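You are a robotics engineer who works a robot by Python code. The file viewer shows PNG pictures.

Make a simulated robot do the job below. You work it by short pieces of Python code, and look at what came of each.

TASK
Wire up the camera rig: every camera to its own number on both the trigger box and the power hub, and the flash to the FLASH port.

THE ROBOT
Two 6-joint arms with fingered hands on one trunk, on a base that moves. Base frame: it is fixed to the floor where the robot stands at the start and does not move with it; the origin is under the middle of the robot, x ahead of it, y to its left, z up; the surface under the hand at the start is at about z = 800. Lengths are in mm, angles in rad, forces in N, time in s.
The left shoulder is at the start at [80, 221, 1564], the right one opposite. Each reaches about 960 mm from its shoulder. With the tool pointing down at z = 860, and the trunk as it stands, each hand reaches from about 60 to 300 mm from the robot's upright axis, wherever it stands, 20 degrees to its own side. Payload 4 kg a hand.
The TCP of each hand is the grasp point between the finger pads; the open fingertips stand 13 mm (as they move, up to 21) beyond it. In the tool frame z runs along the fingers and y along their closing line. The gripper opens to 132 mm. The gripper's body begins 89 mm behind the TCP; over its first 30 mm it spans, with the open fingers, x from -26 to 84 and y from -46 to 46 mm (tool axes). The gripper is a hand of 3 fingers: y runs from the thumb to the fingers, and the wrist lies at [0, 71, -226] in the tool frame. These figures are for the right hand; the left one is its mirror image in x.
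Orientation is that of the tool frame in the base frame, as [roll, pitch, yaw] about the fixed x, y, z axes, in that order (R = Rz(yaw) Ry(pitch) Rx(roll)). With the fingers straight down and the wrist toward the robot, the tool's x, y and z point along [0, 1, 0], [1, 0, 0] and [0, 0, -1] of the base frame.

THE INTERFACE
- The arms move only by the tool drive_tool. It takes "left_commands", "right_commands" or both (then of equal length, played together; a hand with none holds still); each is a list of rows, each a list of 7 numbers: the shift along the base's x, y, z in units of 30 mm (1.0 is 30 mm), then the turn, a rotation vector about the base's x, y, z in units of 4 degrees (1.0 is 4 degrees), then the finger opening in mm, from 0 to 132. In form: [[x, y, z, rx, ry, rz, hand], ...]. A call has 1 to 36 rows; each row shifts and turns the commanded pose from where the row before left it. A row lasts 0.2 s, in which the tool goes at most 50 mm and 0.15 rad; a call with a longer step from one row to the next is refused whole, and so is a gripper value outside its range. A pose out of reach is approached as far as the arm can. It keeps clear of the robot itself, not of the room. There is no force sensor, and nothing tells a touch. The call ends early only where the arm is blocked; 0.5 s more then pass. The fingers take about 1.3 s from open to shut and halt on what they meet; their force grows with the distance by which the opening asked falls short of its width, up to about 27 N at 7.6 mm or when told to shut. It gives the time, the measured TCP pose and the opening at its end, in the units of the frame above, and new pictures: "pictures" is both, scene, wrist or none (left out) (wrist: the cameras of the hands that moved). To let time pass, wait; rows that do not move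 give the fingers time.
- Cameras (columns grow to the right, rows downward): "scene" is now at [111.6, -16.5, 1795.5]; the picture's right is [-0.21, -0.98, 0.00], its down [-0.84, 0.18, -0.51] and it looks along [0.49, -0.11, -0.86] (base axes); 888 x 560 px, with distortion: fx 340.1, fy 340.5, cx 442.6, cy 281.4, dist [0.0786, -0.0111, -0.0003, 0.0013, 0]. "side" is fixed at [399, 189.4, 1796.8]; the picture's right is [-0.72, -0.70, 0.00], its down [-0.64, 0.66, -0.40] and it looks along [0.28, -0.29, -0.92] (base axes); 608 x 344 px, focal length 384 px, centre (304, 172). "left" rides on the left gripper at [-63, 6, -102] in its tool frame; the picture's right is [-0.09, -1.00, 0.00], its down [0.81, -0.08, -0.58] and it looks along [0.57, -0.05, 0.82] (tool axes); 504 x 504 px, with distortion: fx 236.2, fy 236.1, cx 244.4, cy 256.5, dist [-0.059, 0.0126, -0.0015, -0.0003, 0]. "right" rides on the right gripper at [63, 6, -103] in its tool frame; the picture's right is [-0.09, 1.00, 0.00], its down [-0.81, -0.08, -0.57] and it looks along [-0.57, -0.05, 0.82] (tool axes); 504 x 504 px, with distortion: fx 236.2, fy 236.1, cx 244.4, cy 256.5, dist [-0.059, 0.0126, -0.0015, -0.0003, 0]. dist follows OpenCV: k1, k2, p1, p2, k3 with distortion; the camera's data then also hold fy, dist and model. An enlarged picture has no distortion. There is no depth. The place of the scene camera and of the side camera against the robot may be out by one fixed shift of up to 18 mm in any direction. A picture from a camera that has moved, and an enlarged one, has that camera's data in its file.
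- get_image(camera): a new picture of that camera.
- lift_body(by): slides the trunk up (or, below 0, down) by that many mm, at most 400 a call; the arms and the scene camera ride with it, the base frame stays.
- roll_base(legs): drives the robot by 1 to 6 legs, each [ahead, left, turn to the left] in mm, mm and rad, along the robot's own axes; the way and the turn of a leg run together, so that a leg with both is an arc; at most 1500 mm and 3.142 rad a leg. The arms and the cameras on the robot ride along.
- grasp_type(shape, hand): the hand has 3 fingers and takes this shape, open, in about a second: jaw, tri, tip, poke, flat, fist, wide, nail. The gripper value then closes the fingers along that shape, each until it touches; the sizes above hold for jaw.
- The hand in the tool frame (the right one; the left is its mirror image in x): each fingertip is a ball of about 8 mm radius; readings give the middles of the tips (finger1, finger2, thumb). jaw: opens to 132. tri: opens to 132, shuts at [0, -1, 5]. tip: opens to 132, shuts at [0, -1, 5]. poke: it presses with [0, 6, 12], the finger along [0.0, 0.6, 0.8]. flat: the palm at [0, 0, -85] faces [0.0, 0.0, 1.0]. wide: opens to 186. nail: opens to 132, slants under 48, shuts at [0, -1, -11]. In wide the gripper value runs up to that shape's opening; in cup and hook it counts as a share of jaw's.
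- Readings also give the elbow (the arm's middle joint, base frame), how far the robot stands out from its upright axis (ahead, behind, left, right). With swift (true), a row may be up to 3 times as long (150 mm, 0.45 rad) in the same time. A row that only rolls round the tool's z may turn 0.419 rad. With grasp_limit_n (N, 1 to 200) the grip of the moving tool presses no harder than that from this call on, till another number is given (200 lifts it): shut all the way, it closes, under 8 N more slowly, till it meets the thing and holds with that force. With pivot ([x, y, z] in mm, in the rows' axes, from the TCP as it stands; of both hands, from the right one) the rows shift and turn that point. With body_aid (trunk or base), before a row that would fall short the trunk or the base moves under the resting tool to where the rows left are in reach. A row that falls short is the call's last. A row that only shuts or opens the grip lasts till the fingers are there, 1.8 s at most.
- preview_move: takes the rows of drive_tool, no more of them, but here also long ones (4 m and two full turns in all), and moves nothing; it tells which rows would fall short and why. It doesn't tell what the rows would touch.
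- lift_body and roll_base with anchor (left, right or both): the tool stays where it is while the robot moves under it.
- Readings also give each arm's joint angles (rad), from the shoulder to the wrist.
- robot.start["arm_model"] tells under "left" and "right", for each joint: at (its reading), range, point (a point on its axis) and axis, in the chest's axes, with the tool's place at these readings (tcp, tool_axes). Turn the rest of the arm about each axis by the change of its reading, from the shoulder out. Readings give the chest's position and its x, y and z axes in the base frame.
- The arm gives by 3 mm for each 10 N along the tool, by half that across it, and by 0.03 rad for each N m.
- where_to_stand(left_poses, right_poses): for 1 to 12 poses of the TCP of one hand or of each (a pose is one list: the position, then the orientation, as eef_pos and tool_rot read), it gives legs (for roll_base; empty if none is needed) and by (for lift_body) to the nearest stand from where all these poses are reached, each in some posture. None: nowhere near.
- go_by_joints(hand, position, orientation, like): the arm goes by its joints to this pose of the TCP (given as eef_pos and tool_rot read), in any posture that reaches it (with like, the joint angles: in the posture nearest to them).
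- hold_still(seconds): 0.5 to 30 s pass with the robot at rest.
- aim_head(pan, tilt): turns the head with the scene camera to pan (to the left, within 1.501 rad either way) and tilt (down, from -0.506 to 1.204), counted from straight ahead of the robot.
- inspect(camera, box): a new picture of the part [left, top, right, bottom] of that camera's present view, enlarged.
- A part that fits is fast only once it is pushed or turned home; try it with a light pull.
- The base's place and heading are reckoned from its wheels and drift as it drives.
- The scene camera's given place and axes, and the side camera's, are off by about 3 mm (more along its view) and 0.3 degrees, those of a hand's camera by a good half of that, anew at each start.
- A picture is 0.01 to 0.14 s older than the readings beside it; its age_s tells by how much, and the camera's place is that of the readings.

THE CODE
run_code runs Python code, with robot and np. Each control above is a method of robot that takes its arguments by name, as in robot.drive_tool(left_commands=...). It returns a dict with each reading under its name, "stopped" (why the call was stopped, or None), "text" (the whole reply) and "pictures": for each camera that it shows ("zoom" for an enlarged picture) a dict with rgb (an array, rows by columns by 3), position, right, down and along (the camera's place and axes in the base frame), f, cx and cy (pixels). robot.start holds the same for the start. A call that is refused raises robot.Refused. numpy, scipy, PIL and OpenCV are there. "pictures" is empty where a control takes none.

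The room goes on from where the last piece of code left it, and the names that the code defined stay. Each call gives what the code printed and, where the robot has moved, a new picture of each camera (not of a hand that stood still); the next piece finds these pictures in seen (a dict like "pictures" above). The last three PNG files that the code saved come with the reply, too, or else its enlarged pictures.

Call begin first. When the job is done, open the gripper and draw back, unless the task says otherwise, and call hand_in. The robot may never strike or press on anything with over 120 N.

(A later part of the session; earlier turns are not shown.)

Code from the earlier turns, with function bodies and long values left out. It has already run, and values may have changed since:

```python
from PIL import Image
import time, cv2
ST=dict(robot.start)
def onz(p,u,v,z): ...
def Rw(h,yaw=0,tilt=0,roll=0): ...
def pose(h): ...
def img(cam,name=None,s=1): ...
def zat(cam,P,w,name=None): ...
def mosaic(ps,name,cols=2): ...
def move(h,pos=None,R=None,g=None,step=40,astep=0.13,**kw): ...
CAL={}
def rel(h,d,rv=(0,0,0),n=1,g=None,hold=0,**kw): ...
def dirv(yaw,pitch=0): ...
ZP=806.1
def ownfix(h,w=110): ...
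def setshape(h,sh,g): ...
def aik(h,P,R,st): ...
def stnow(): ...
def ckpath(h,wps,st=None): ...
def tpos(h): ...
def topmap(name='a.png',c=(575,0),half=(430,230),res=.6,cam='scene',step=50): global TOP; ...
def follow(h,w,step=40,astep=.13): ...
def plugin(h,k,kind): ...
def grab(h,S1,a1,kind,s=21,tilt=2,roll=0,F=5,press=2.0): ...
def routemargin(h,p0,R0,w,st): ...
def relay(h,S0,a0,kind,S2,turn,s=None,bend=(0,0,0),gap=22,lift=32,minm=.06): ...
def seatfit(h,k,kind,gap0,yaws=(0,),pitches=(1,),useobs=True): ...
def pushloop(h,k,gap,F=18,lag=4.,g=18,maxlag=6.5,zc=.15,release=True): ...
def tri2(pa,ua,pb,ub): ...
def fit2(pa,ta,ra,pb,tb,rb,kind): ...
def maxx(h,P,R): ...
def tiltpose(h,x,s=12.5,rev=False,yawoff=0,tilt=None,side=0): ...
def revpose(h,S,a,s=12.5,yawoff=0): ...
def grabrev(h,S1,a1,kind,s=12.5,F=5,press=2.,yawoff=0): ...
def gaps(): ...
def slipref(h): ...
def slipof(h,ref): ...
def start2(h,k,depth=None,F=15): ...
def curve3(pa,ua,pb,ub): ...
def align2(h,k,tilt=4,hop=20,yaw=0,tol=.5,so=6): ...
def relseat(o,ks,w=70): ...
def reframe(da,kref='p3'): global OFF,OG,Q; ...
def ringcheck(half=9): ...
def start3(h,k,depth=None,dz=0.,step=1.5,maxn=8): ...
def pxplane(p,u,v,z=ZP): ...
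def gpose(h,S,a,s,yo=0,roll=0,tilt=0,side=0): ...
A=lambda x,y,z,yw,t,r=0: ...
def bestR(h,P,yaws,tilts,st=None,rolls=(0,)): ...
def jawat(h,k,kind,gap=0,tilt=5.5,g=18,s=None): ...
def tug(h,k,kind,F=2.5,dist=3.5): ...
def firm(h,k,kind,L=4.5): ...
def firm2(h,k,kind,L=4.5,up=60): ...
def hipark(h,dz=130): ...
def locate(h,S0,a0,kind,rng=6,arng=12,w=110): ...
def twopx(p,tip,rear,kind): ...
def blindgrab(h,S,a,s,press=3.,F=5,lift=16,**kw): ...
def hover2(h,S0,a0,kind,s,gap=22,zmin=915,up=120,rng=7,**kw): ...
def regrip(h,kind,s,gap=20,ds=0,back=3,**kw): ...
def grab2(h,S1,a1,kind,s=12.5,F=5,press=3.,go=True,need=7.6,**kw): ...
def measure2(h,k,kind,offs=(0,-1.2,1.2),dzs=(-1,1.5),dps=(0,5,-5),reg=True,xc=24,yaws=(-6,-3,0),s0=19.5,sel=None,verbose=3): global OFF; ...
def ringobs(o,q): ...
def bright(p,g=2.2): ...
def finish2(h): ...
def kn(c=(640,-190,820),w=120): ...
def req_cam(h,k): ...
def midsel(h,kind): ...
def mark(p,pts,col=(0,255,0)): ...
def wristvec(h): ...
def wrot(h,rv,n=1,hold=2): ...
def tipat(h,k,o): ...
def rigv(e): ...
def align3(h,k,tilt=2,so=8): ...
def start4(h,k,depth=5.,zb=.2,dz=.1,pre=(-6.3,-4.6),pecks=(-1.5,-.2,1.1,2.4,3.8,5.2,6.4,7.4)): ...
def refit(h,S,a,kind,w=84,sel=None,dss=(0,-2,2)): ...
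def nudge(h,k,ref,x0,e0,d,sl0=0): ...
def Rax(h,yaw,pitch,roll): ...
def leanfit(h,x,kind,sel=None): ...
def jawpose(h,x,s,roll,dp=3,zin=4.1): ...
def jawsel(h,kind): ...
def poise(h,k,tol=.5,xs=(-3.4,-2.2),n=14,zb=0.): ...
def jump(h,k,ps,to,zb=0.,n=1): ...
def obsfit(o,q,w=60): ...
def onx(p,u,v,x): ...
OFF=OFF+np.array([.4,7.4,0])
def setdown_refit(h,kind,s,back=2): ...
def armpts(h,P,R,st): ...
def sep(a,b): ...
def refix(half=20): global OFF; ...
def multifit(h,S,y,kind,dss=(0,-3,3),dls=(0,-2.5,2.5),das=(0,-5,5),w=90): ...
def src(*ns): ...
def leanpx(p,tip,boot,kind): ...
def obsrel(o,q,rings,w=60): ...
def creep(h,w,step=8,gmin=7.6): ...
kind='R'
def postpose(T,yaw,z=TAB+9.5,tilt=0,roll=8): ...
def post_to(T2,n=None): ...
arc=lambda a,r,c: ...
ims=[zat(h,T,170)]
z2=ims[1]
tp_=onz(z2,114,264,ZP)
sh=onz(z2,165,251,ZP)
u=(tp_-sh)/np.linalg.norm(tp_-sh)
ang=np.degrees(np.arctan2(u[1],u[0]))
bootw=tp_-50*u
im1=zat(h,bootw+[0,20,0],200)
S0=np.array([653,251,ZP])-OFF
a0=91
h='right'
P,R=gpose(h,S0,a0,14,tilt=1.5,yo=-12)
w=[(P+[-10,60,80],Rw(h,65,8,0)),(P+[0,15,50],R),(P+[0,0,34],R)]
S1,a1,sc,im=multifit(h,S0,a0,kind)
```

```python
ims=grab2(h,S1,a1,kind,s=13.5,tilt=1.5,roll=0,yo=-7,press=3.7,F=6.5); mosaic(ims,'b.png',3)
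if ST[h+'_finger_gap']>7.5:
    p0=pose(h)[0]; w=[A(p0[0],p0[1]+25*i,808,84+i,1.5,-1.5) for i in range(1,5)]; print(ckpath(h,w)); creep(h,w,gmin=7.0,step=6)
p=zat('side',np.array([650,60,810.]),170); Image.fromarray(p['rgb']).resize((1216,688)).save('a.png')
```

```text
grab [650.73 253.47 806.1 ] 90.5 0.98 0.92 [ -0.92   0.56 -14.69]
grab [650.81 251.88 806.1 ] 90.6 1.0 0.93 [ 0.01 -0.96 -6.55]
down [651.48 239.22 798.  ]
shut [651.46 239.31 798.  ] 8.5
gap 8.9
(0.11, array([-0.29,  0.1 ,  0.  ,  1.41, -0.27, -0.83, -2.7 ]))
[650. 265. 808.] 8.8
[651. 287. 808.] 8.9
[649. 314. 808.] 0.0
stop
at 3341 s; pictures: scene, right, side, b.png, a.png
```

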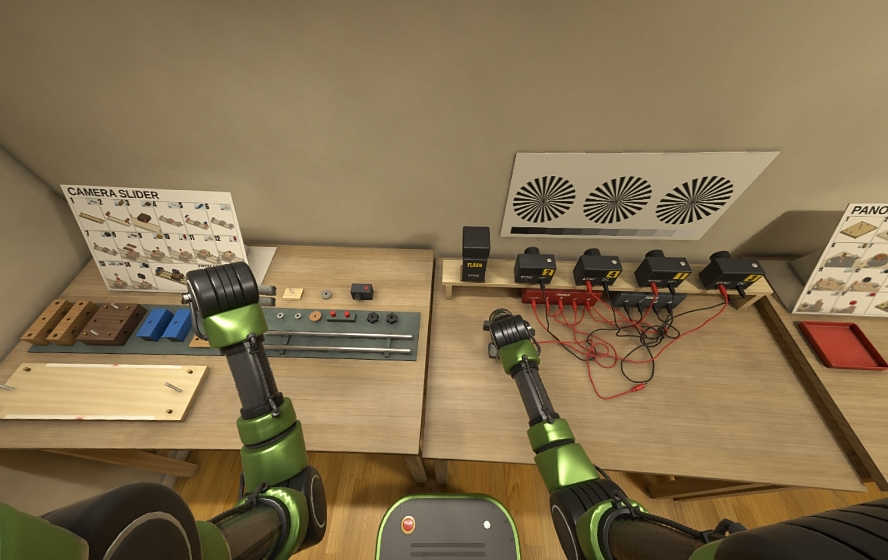

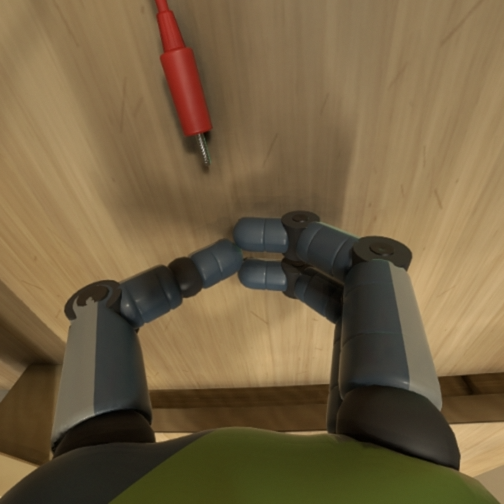

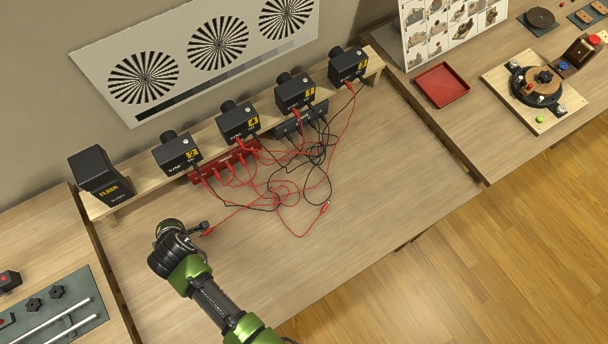

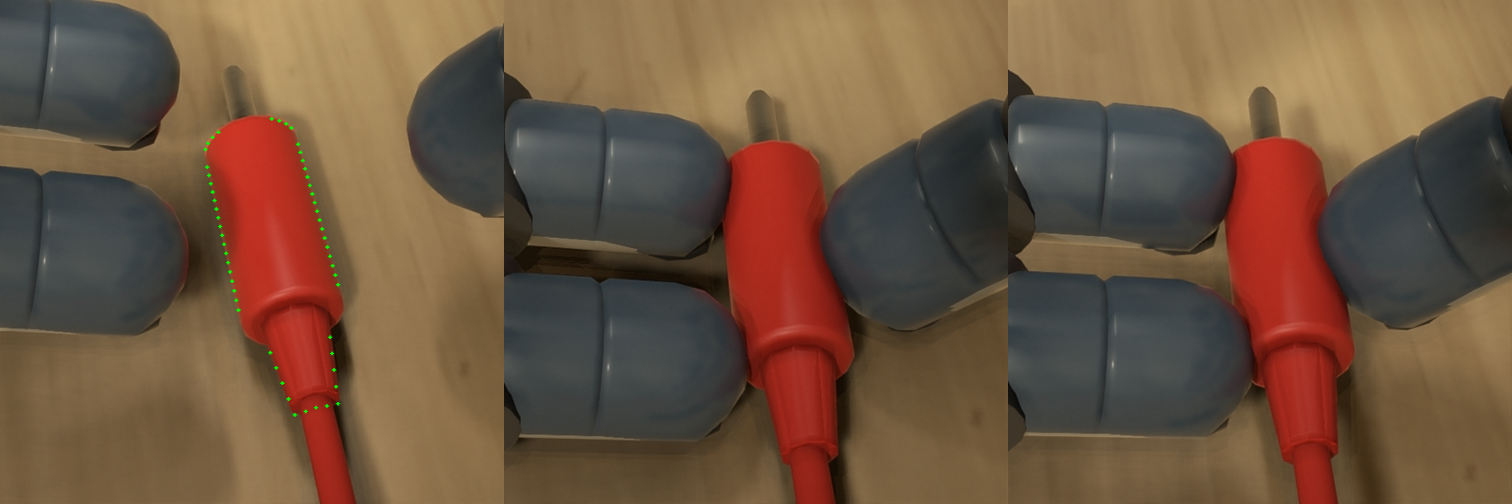

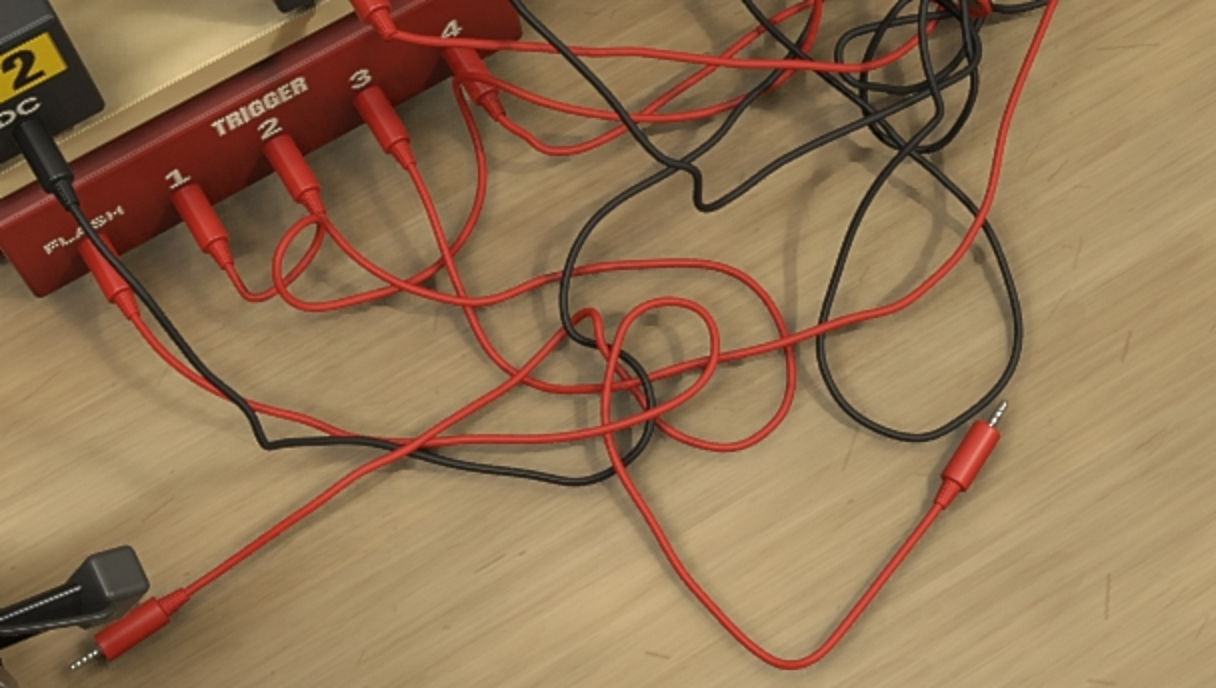

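```python
rel(h,[0,0,0],g=60); move(h,pose(h)[0]+[-20,0,90],Rw(h,60,10,0),step=25)
C=np.array([655,40,815.])
def camat(h,c,yaw,tilt,roll=0):
    R=Rw(h,yaw,tilt,roll); return np.array(c,float)-R@CAL[h]['position'],R
V=[]
for c,yw,tl in [((560,60,985),0,20),((600,-40,985),20,15),((590,130,990),-30,15)]:
    P,R=camat(h,c,yw,tl); print(P,aik(h,P,R,stnow())[0]); move(h,P,R,g=100); rel(h,[0,0,0],hold=1); V.append(zat(h,C,190))
Image.fromarray(np.hstack([cv2.resize(bright(v,1.5),(660,660),interpolation=cv2.INTER_CUBIC) for v in V])).save('a.png')
```

```text
[656.18  53.77 908.96] 0.3372546151727679
[685.94 -15.35 900.87] 0.4861898789672775
[664.12  80.01 905.87] 0.2272491763072808
at 3351 s; pictures: scene, right, side, a.png
```

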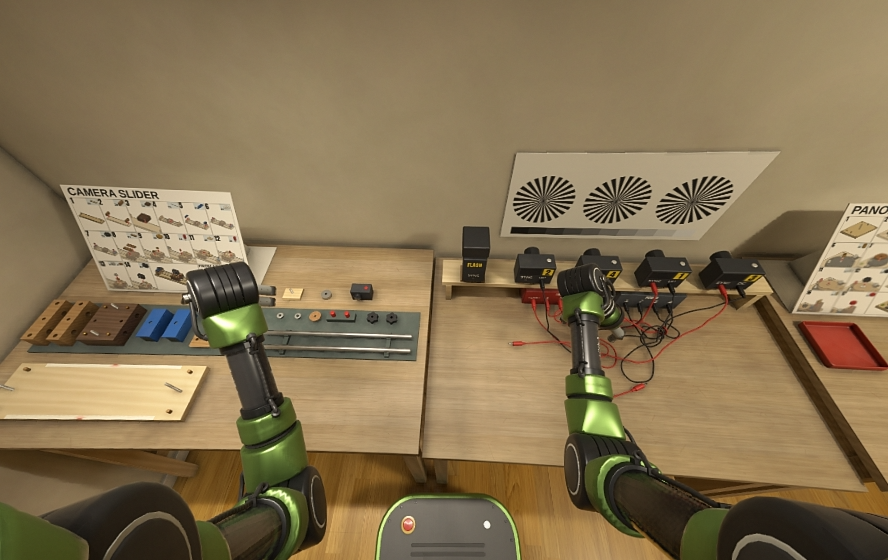

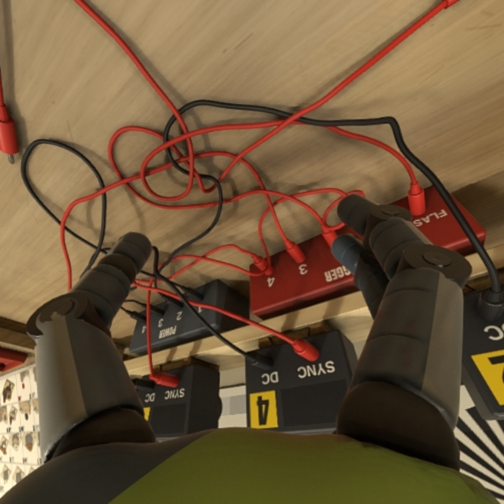

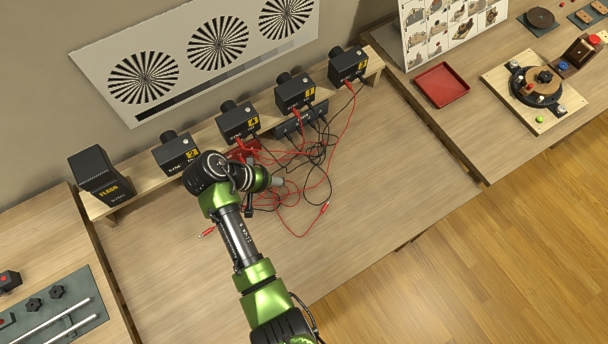

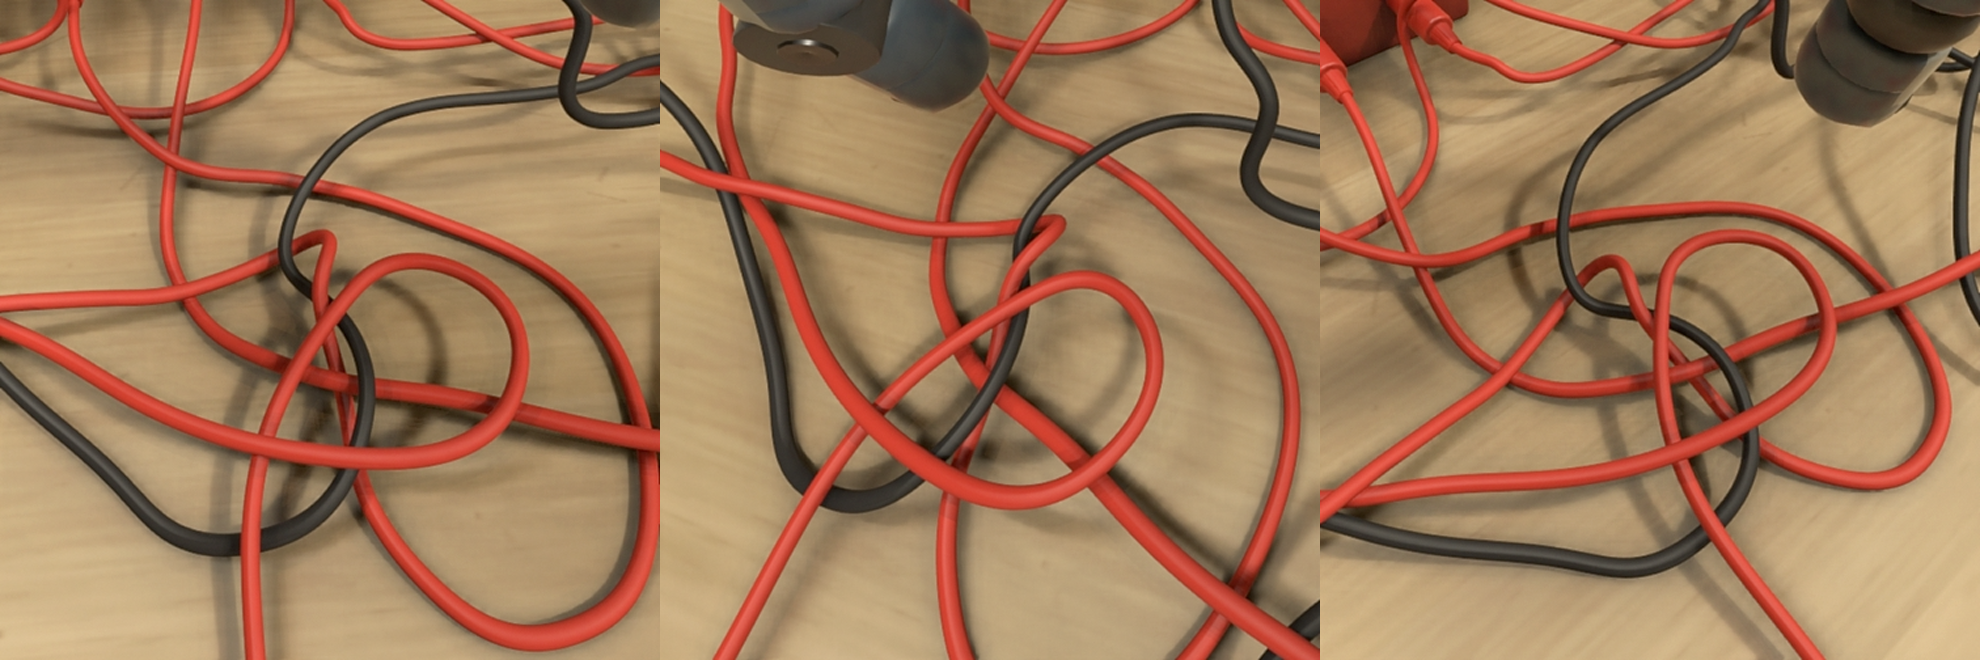

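```python
move(h,np.array([630,180,950.]),Rw(h,30,10,0),g=40); move(h,np.array([640,280,900.]),Rw(h,70,5,0))
setshape(h,'nail',18)
S0=np.array([652,262,ZP]); P,R=gpose(h,S0,90,14,tilt=1.5,yo=-12); move(h,P+[0,0,40],R,step=20); rel(h,[0,0,0],hold=2)
S1,a1,sc,p,im=locate(h,S0,90,kind,rng=12); S1,a1,sc,im=multifit(h,S1,a1,kind)
pz=zat(h,S1-55*dirv(a1),170); pts=[S1-s*dirv(a1)+[0,0,dz] for s in (45,58,70) for dz in (0,)]
mosaic([im,mark(pz,pts)],'a.png')
for yo in (-10,-14,-18):
    P,R=gpose(h,S1,a1,58,tilt=0,yo=yo); print(yo,P,aik(h,P,R,stnow())[0])
```

```text
fit [659.13 260.3  806.1   93.08  -0.  ] 1.27
-10 [662.14 202.4  798.  ] 0.01935432030460227
-14 [662.14 202.41 798.  ] 0.13629955554859485
-18 [662.14 202.41 798.  ] 0.24978128698352275
at 3359 s; pictures: scene, right, side, a.png
```

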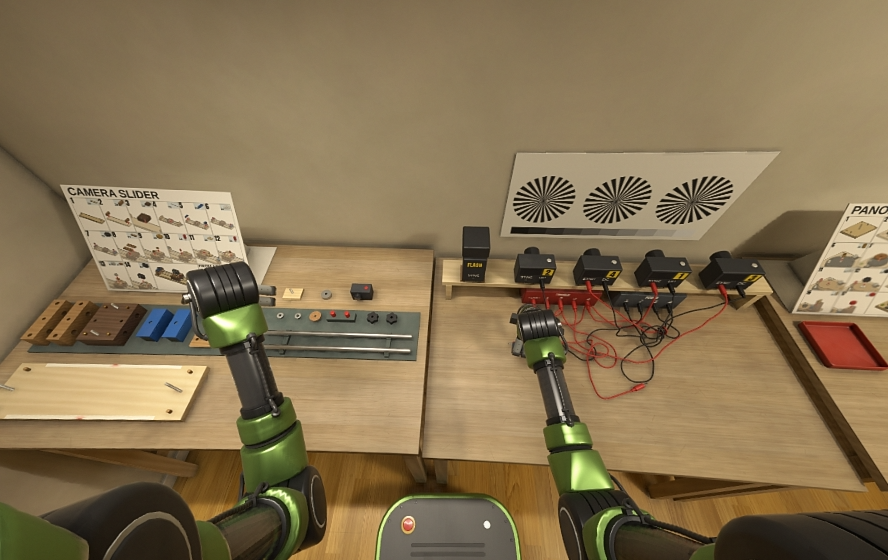

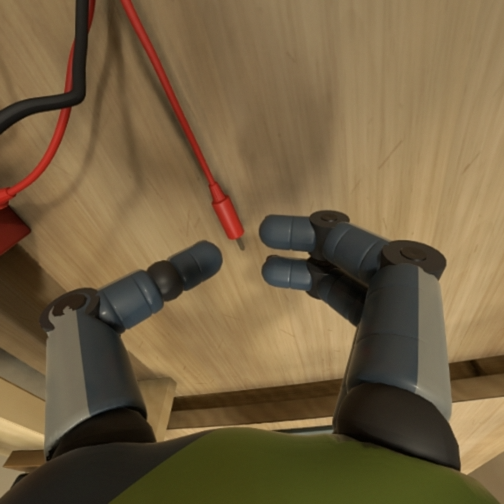

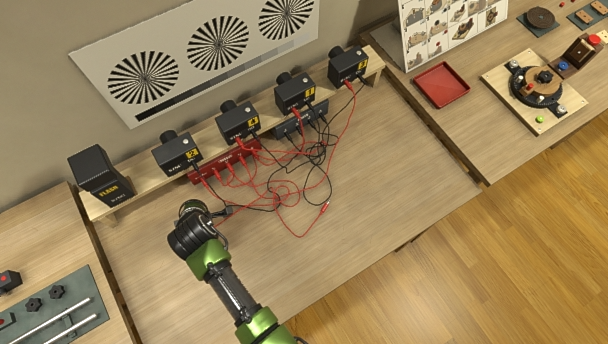

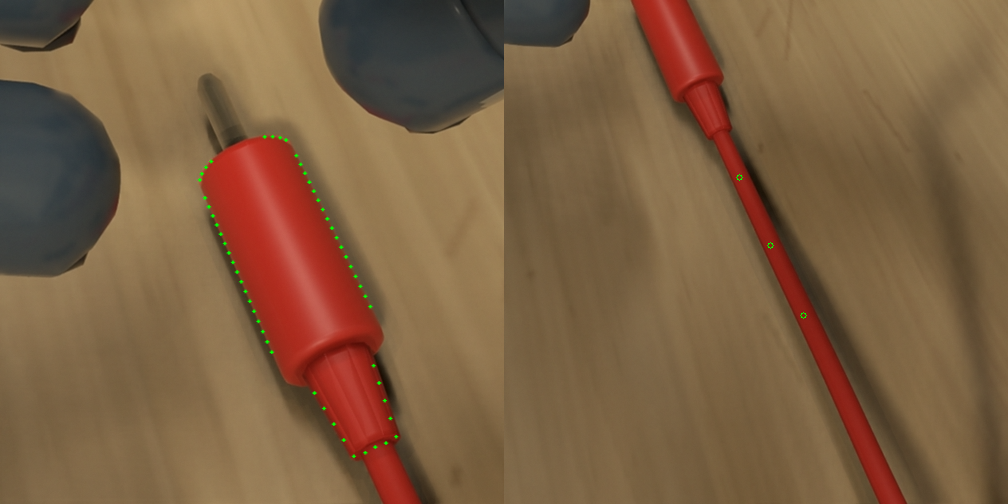

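```python
P,R=gpose(h,S1,a1,56,tilt=0,yo=-13); move(h,P+[0,8,14],R,step=12); rel(h,[0,0,0],hold=2)
d=P-tpos(h); rel(h,d+[0,0,6],n=2,hold=3); d=P-tpos(h); rel(h,[d[0]*.7,d[1]*.7,d[2]-1.5],n=3,hold=3); ims=[ownfix(h)]
rel(h,[0,0,0],g=0,grasp_limit_n=10,hold=2); ims.append(ownfix(h)); rel(h,[0,6,20],n=3,hold=2); ims.append(ownfix(h)); ims.append(img(h)); mosaic(ims,'a.png',2); print(pose(h)[0],ST[h+'_finger_gap'])
```

```text
[662.5  210.54 817.  ] 0.3
at 3366 s; pictures: scene, right, side, a.png
```

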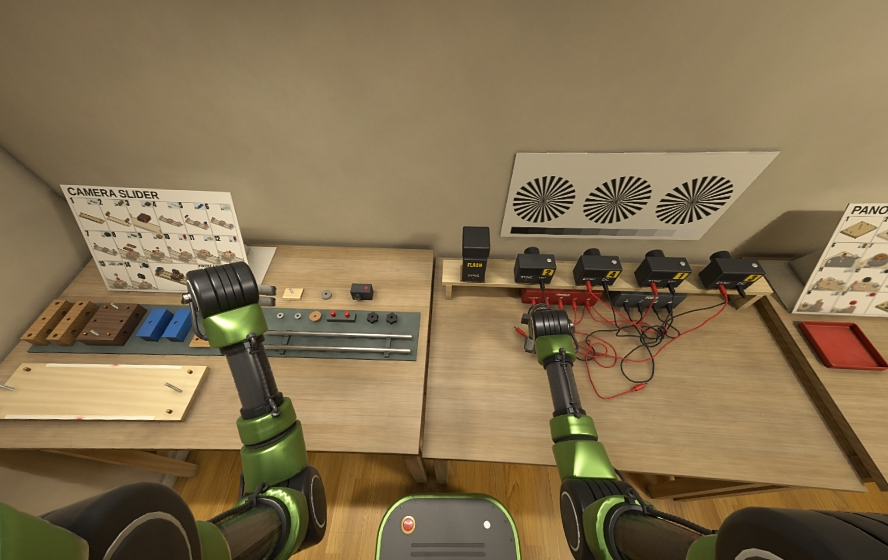

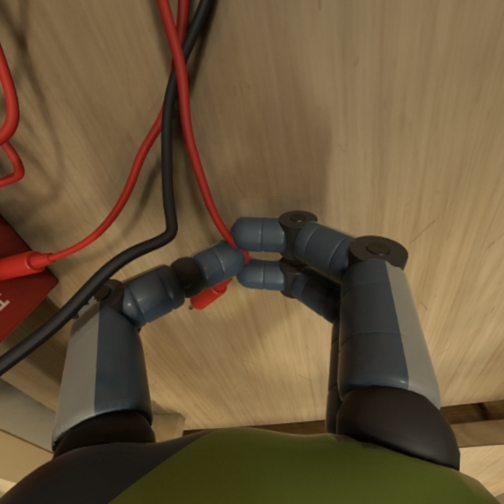

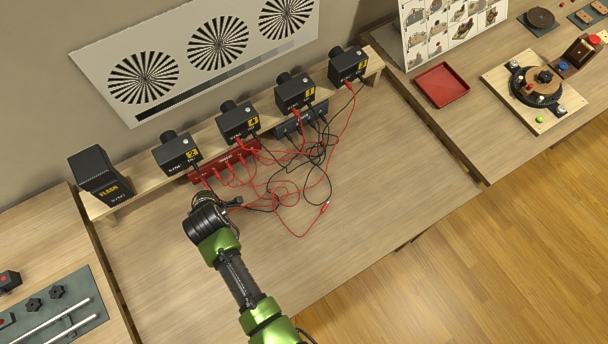

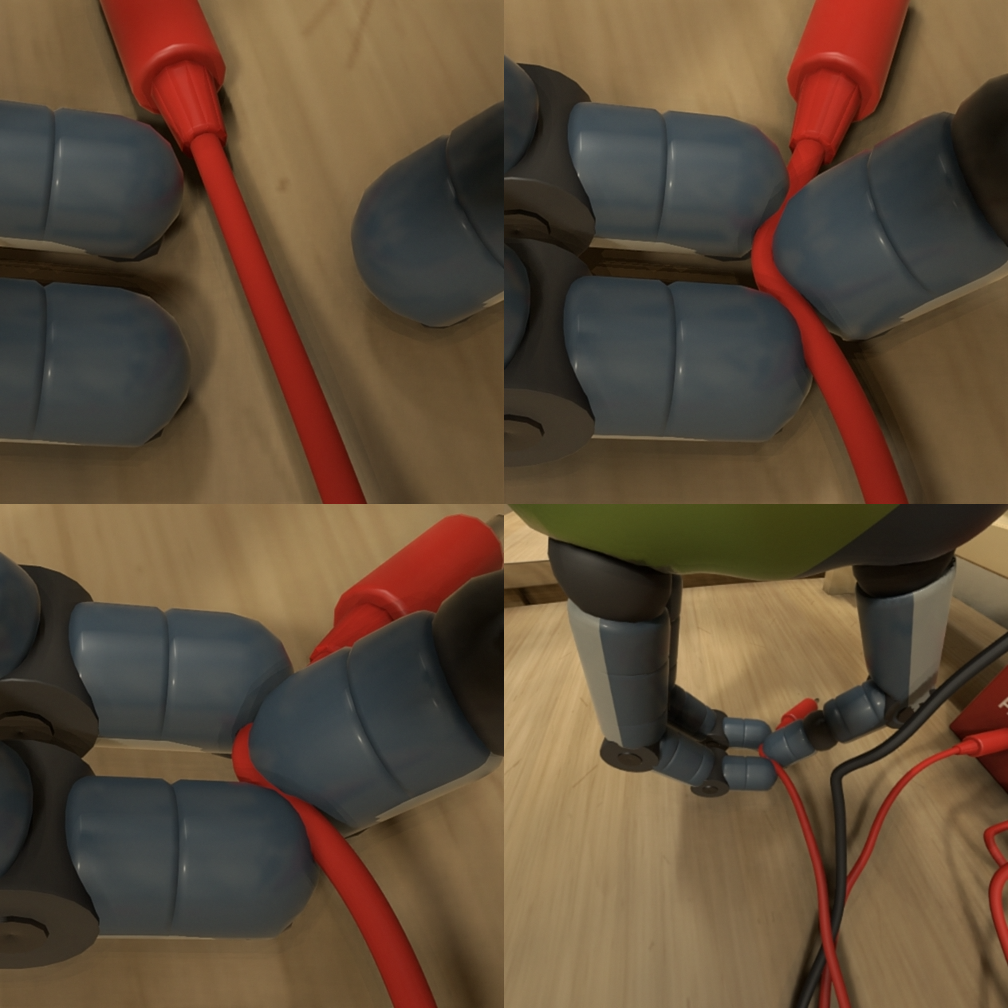

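```python
def pullsteps(h,w,maxlag=6.,cam='side',C=(670,60,830),wd=170):
    ims=[]
    for a,b in w:
        r=move(h,a,b,step=6,astep=.05); rel(h,[0,0,0],hold=2); e=tpos(h)-a; print(a,'lag',e.round(1),ST[h+'_finger_gap']); ims.append(zat(cam,np.array(C,float),wd))
        if np.linalg.norm(e)>maxlag: break
    return ims
w=[A(665,238,835,80,8,0),A(675,250,865,80,15,0),A(683,258,895,80,20,0),A(688,266,920,80,25,0)]; print(ckpath(h,w),[maxx(h,*a) for a in w])
ims=pullsteps(h,w); mosaic(ims,'a.png',2)
```

```text
(0.06, array([ 0.07,  0.13,  0.  ,  1.66,  0.3 , -1.03, -2.93])) [np.float64(731.0), np.float64(740.0), np.float64(747.0), np.float64(752.0)]
[665. 238. 835.] lag [-1.4  0.1 -0.7] 0.3
[675. 250. 865.] lag [ 2.7 -1.1 -0.6] 0.3
[683. 258. 895.] lag [-1.9  0.1  0.5] 0.3
[688. 266. 920.] lag [-0.4  1.   0.1] 0.3
at 3376 s; pictures: scene, right, side, a.png
```

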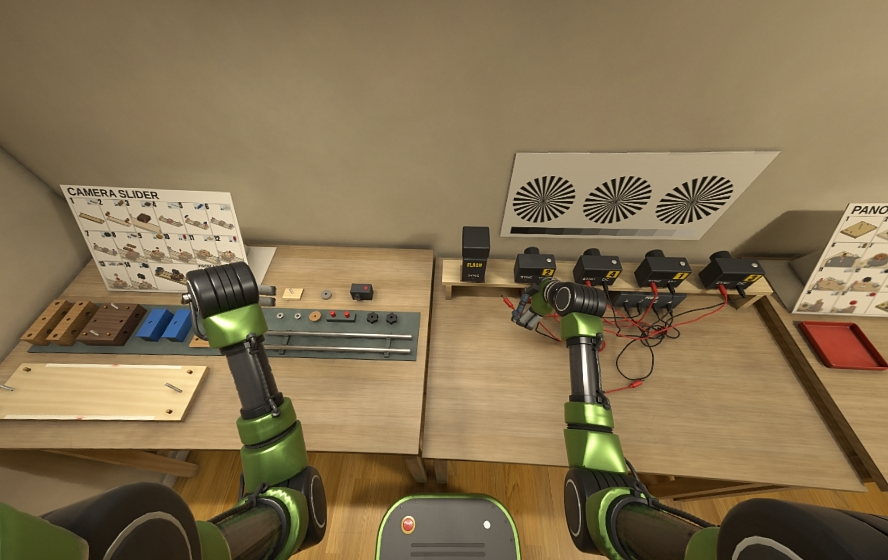

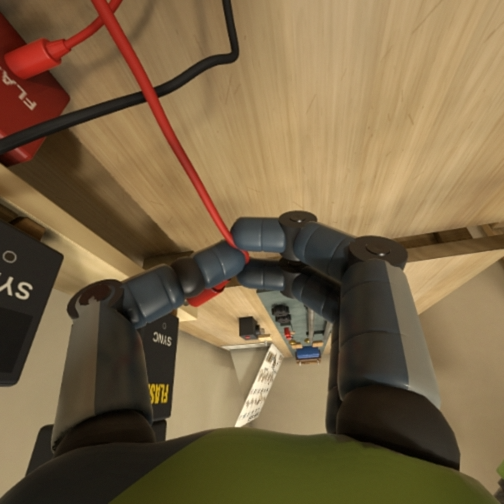

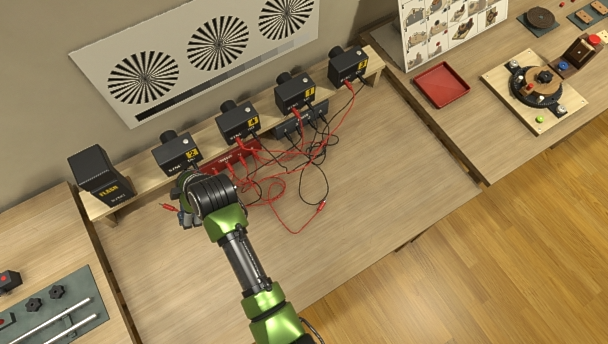

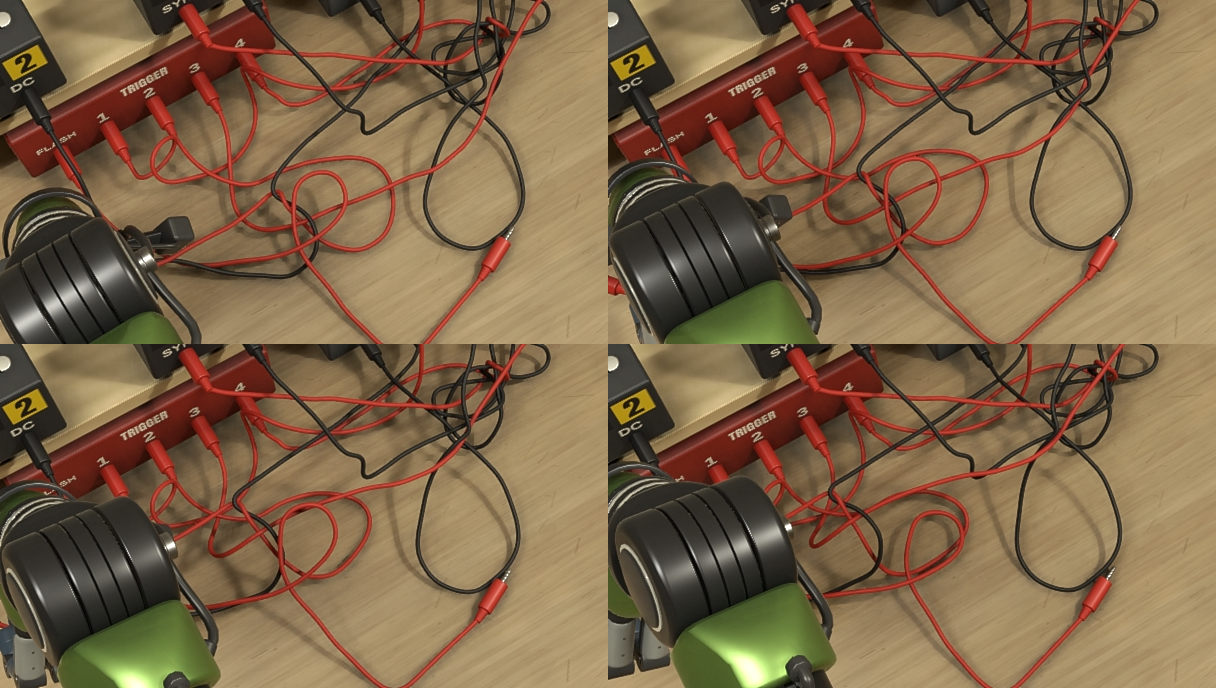

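```python
def bigside(C=(700,40,850),wd=120,name='a.png'):
    p=zat('side',np.array(C,float),wd); Image.fromarray(cv2.resize(p['rgb'],(1216,688),interpolation=cv2.INTER_CUBIC)).save(name)
bigside()
```

```text
at 3376 s; pictures: a.png
```

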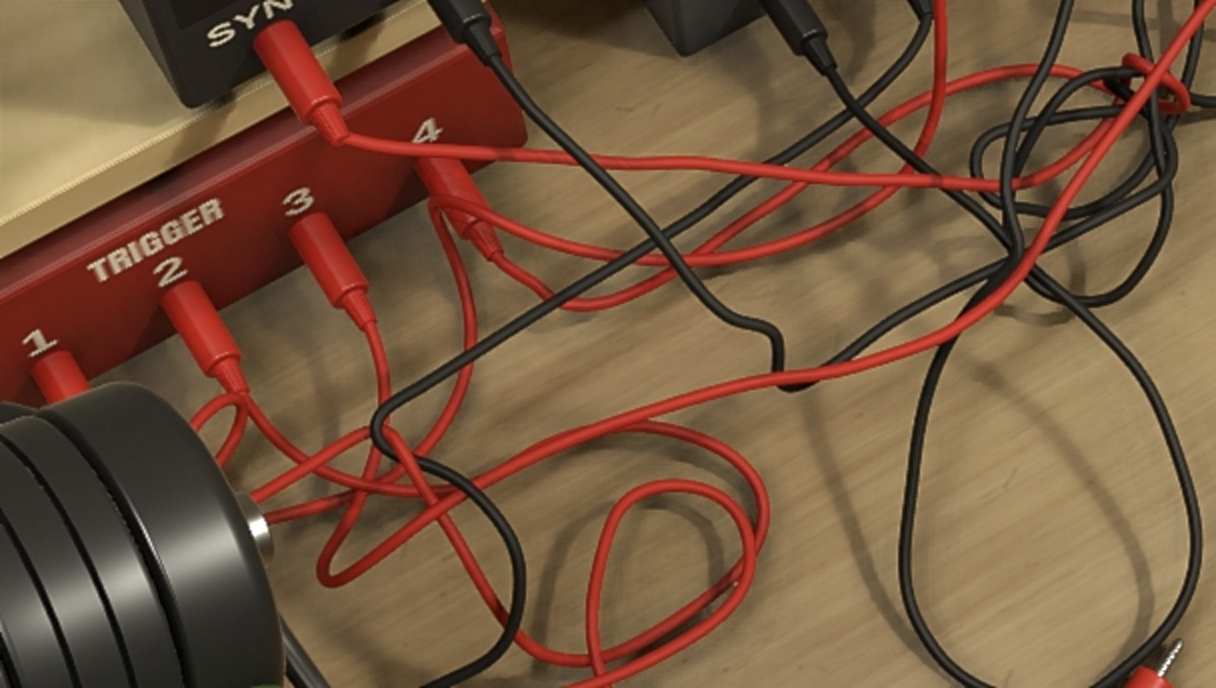

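```python
def pullrel(h,d,n,maxlag=5.,C=(700,60,850),wd=130):
    x0=tpos(h); ims=[]; d=np.array(d,float)
    for i in range(1,n+1):
        rel(h,d,n=3,hold=3); e=tpos(h)-x0-i*d; print(tpos(h).round(0),'lag',e.round(1),ST[h+'_finger_gap']); ims.append(zat('side',np.array(C,float),wd))
        if np.linalg.norm(e)>maxlag: break
    return ims
ims=pullrel(h,[-1,11,5],4); mosaic(ims,'a.png',2); Image.fromarray(ownfix(h)['rgb'] if isinstance(ownfix(h),dict) else ownfix(h)).save('b.png')
```

```text
[687. 276. 925.] lag [ 0.1 -1.6 -0.6] 0.3
[686. 289. 931.] lag [ 0.1 -0.2  0.7] 0.3
[684. 300. 935.] lag [-0.6  0.3  0.1] 0.3
[684. 312. 941.] lag [0.5 0.5 1.1] 0.3
at 3382 s; pictures: scene, right, side, a.png, b.png
```

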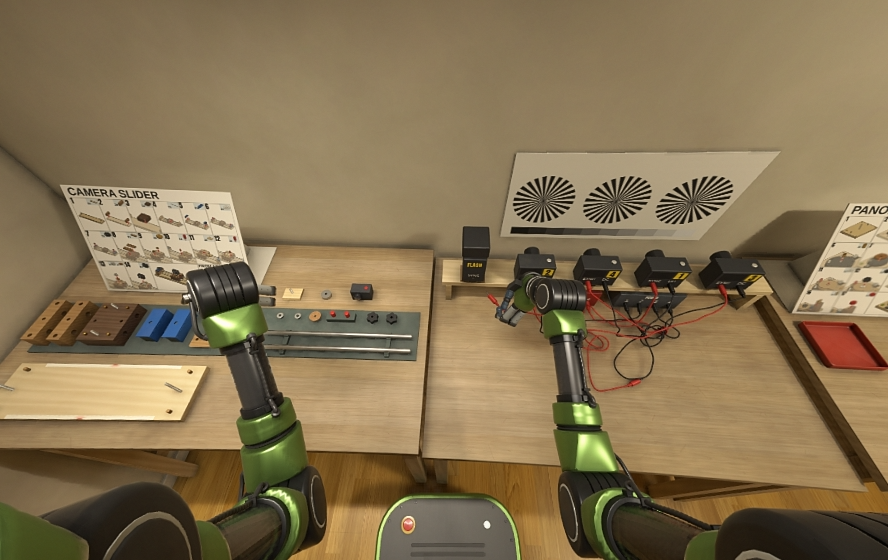

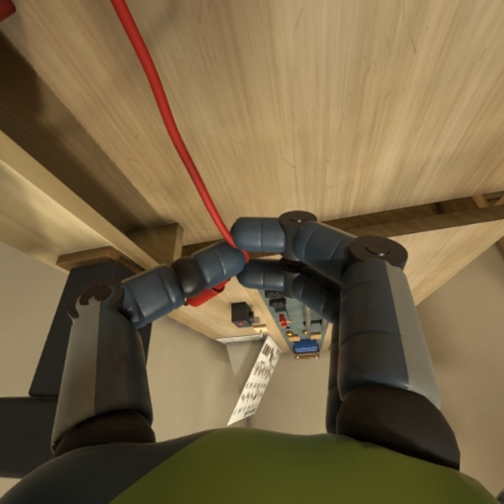

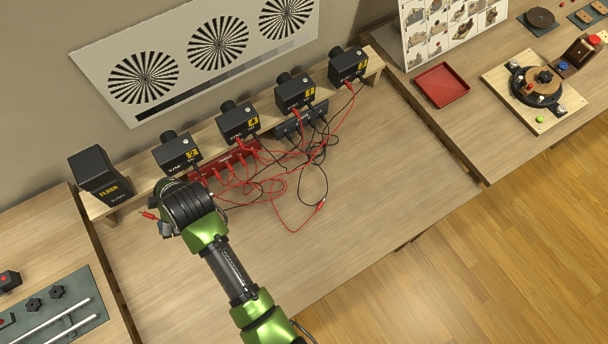

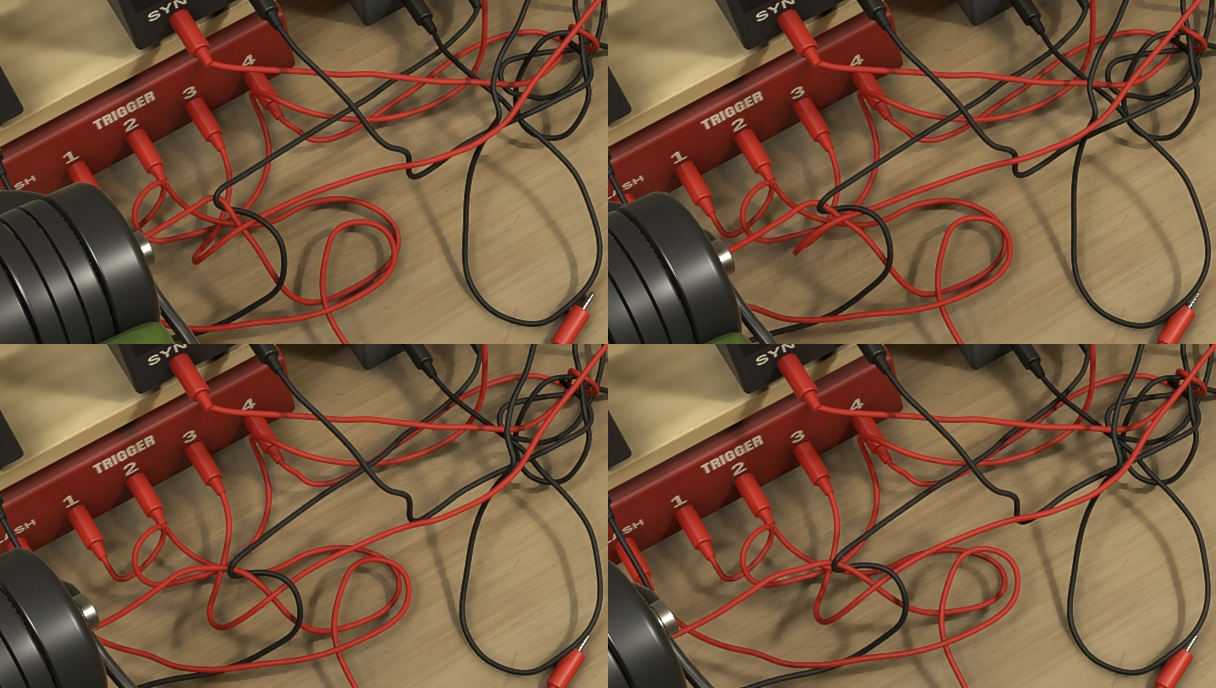

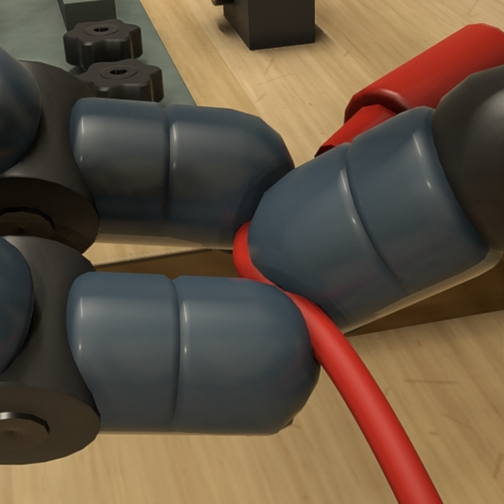

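```python
ims=pullrel(h,[-3,14,3],4); mosaic(ims,'a.png',2)
```

```text
[681. 326. 943.] lag [-0.6 -0.  -1.3] 0.3
[678. 339. 946.] lag [-0.4 -0.6 -0.9] 0.3
[674. 354. 948.] lag [-0.7  0.7 -2.1] 0.3
[672. 367. 953.] lag [-0.6 -0.2 -0.6] 0.3
at 3387 s; pictures: scene, right, side, a.png
```

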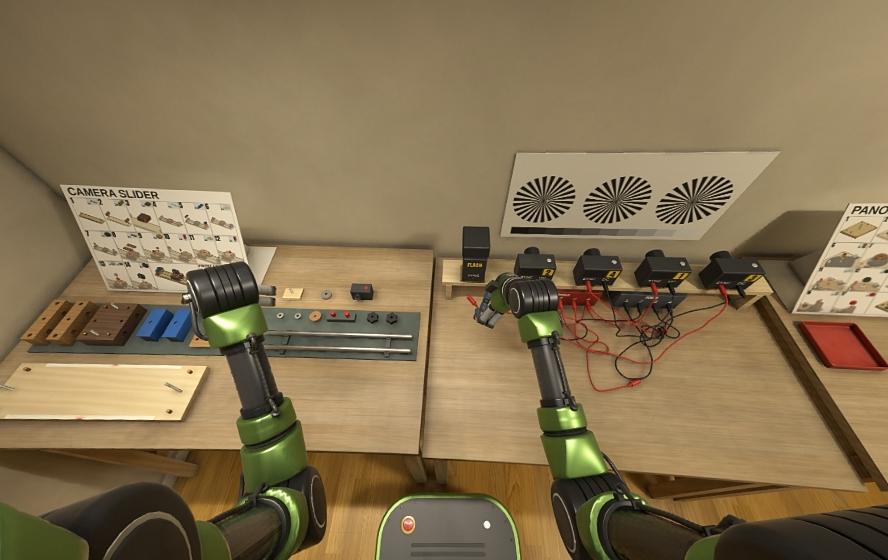

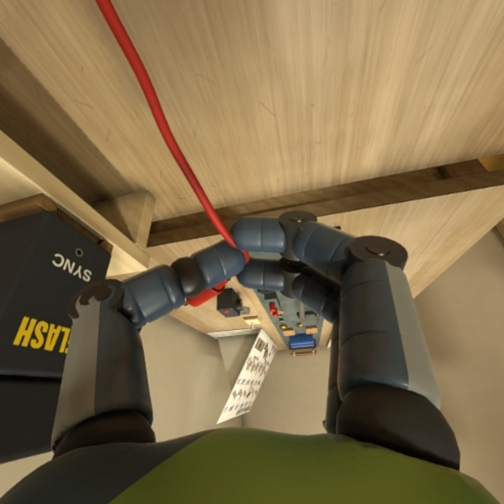

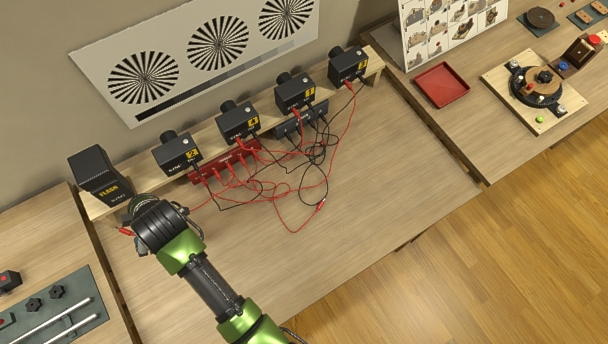

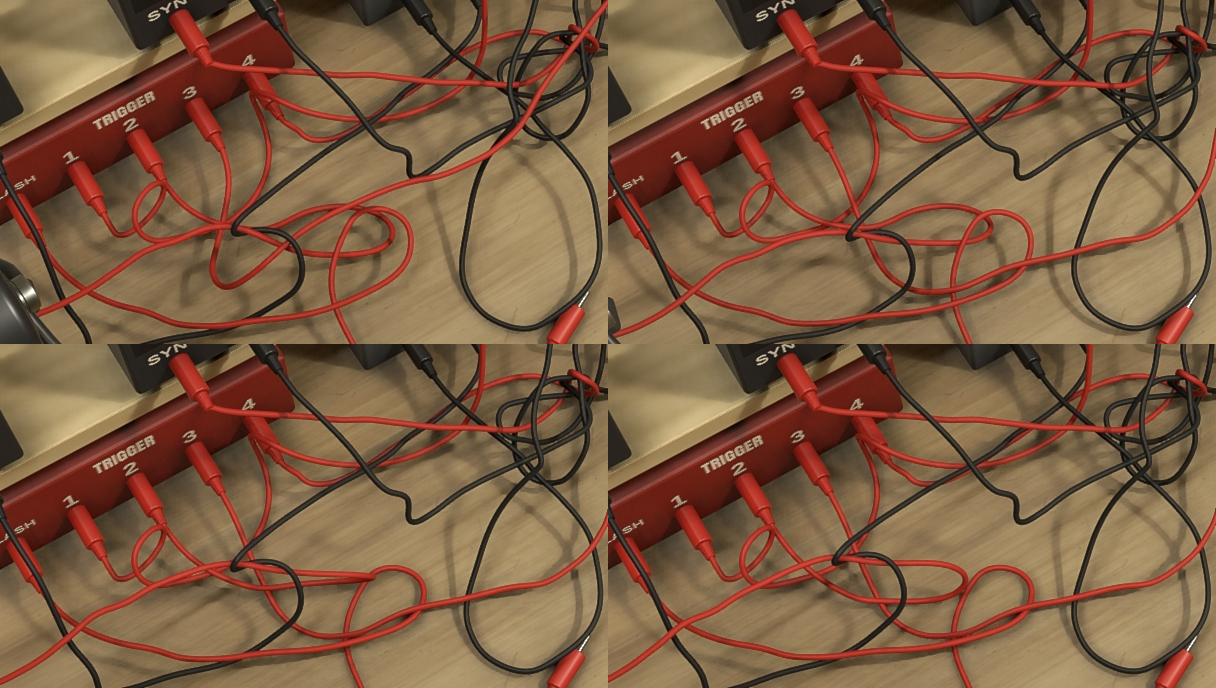

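```python
w=[A(640,355,880,75,12,0),A(620,345,830,72,3,0),A(615,340,803,70,0,-1.5)]; print(ckpath(h,w))
for a,b in w: move(h,a,b,step=12)
rel(h,[0,0,0],hold=2); im0=img(h); rel(h,[0,0,0],g=26,hold=3); rel(h,[0,0,40],n=3,hold=2)
mosaic([im0,img(h)],'b.png'); bigside((660,200,830),260,'a.png')
```

```text
(0.29, array([-0.39,  0.05,  0.  ,  1.46, -0.56, -1.01, -2.23]))
at 3396 s; pictures: scene, right, side, b.png, a.png
```

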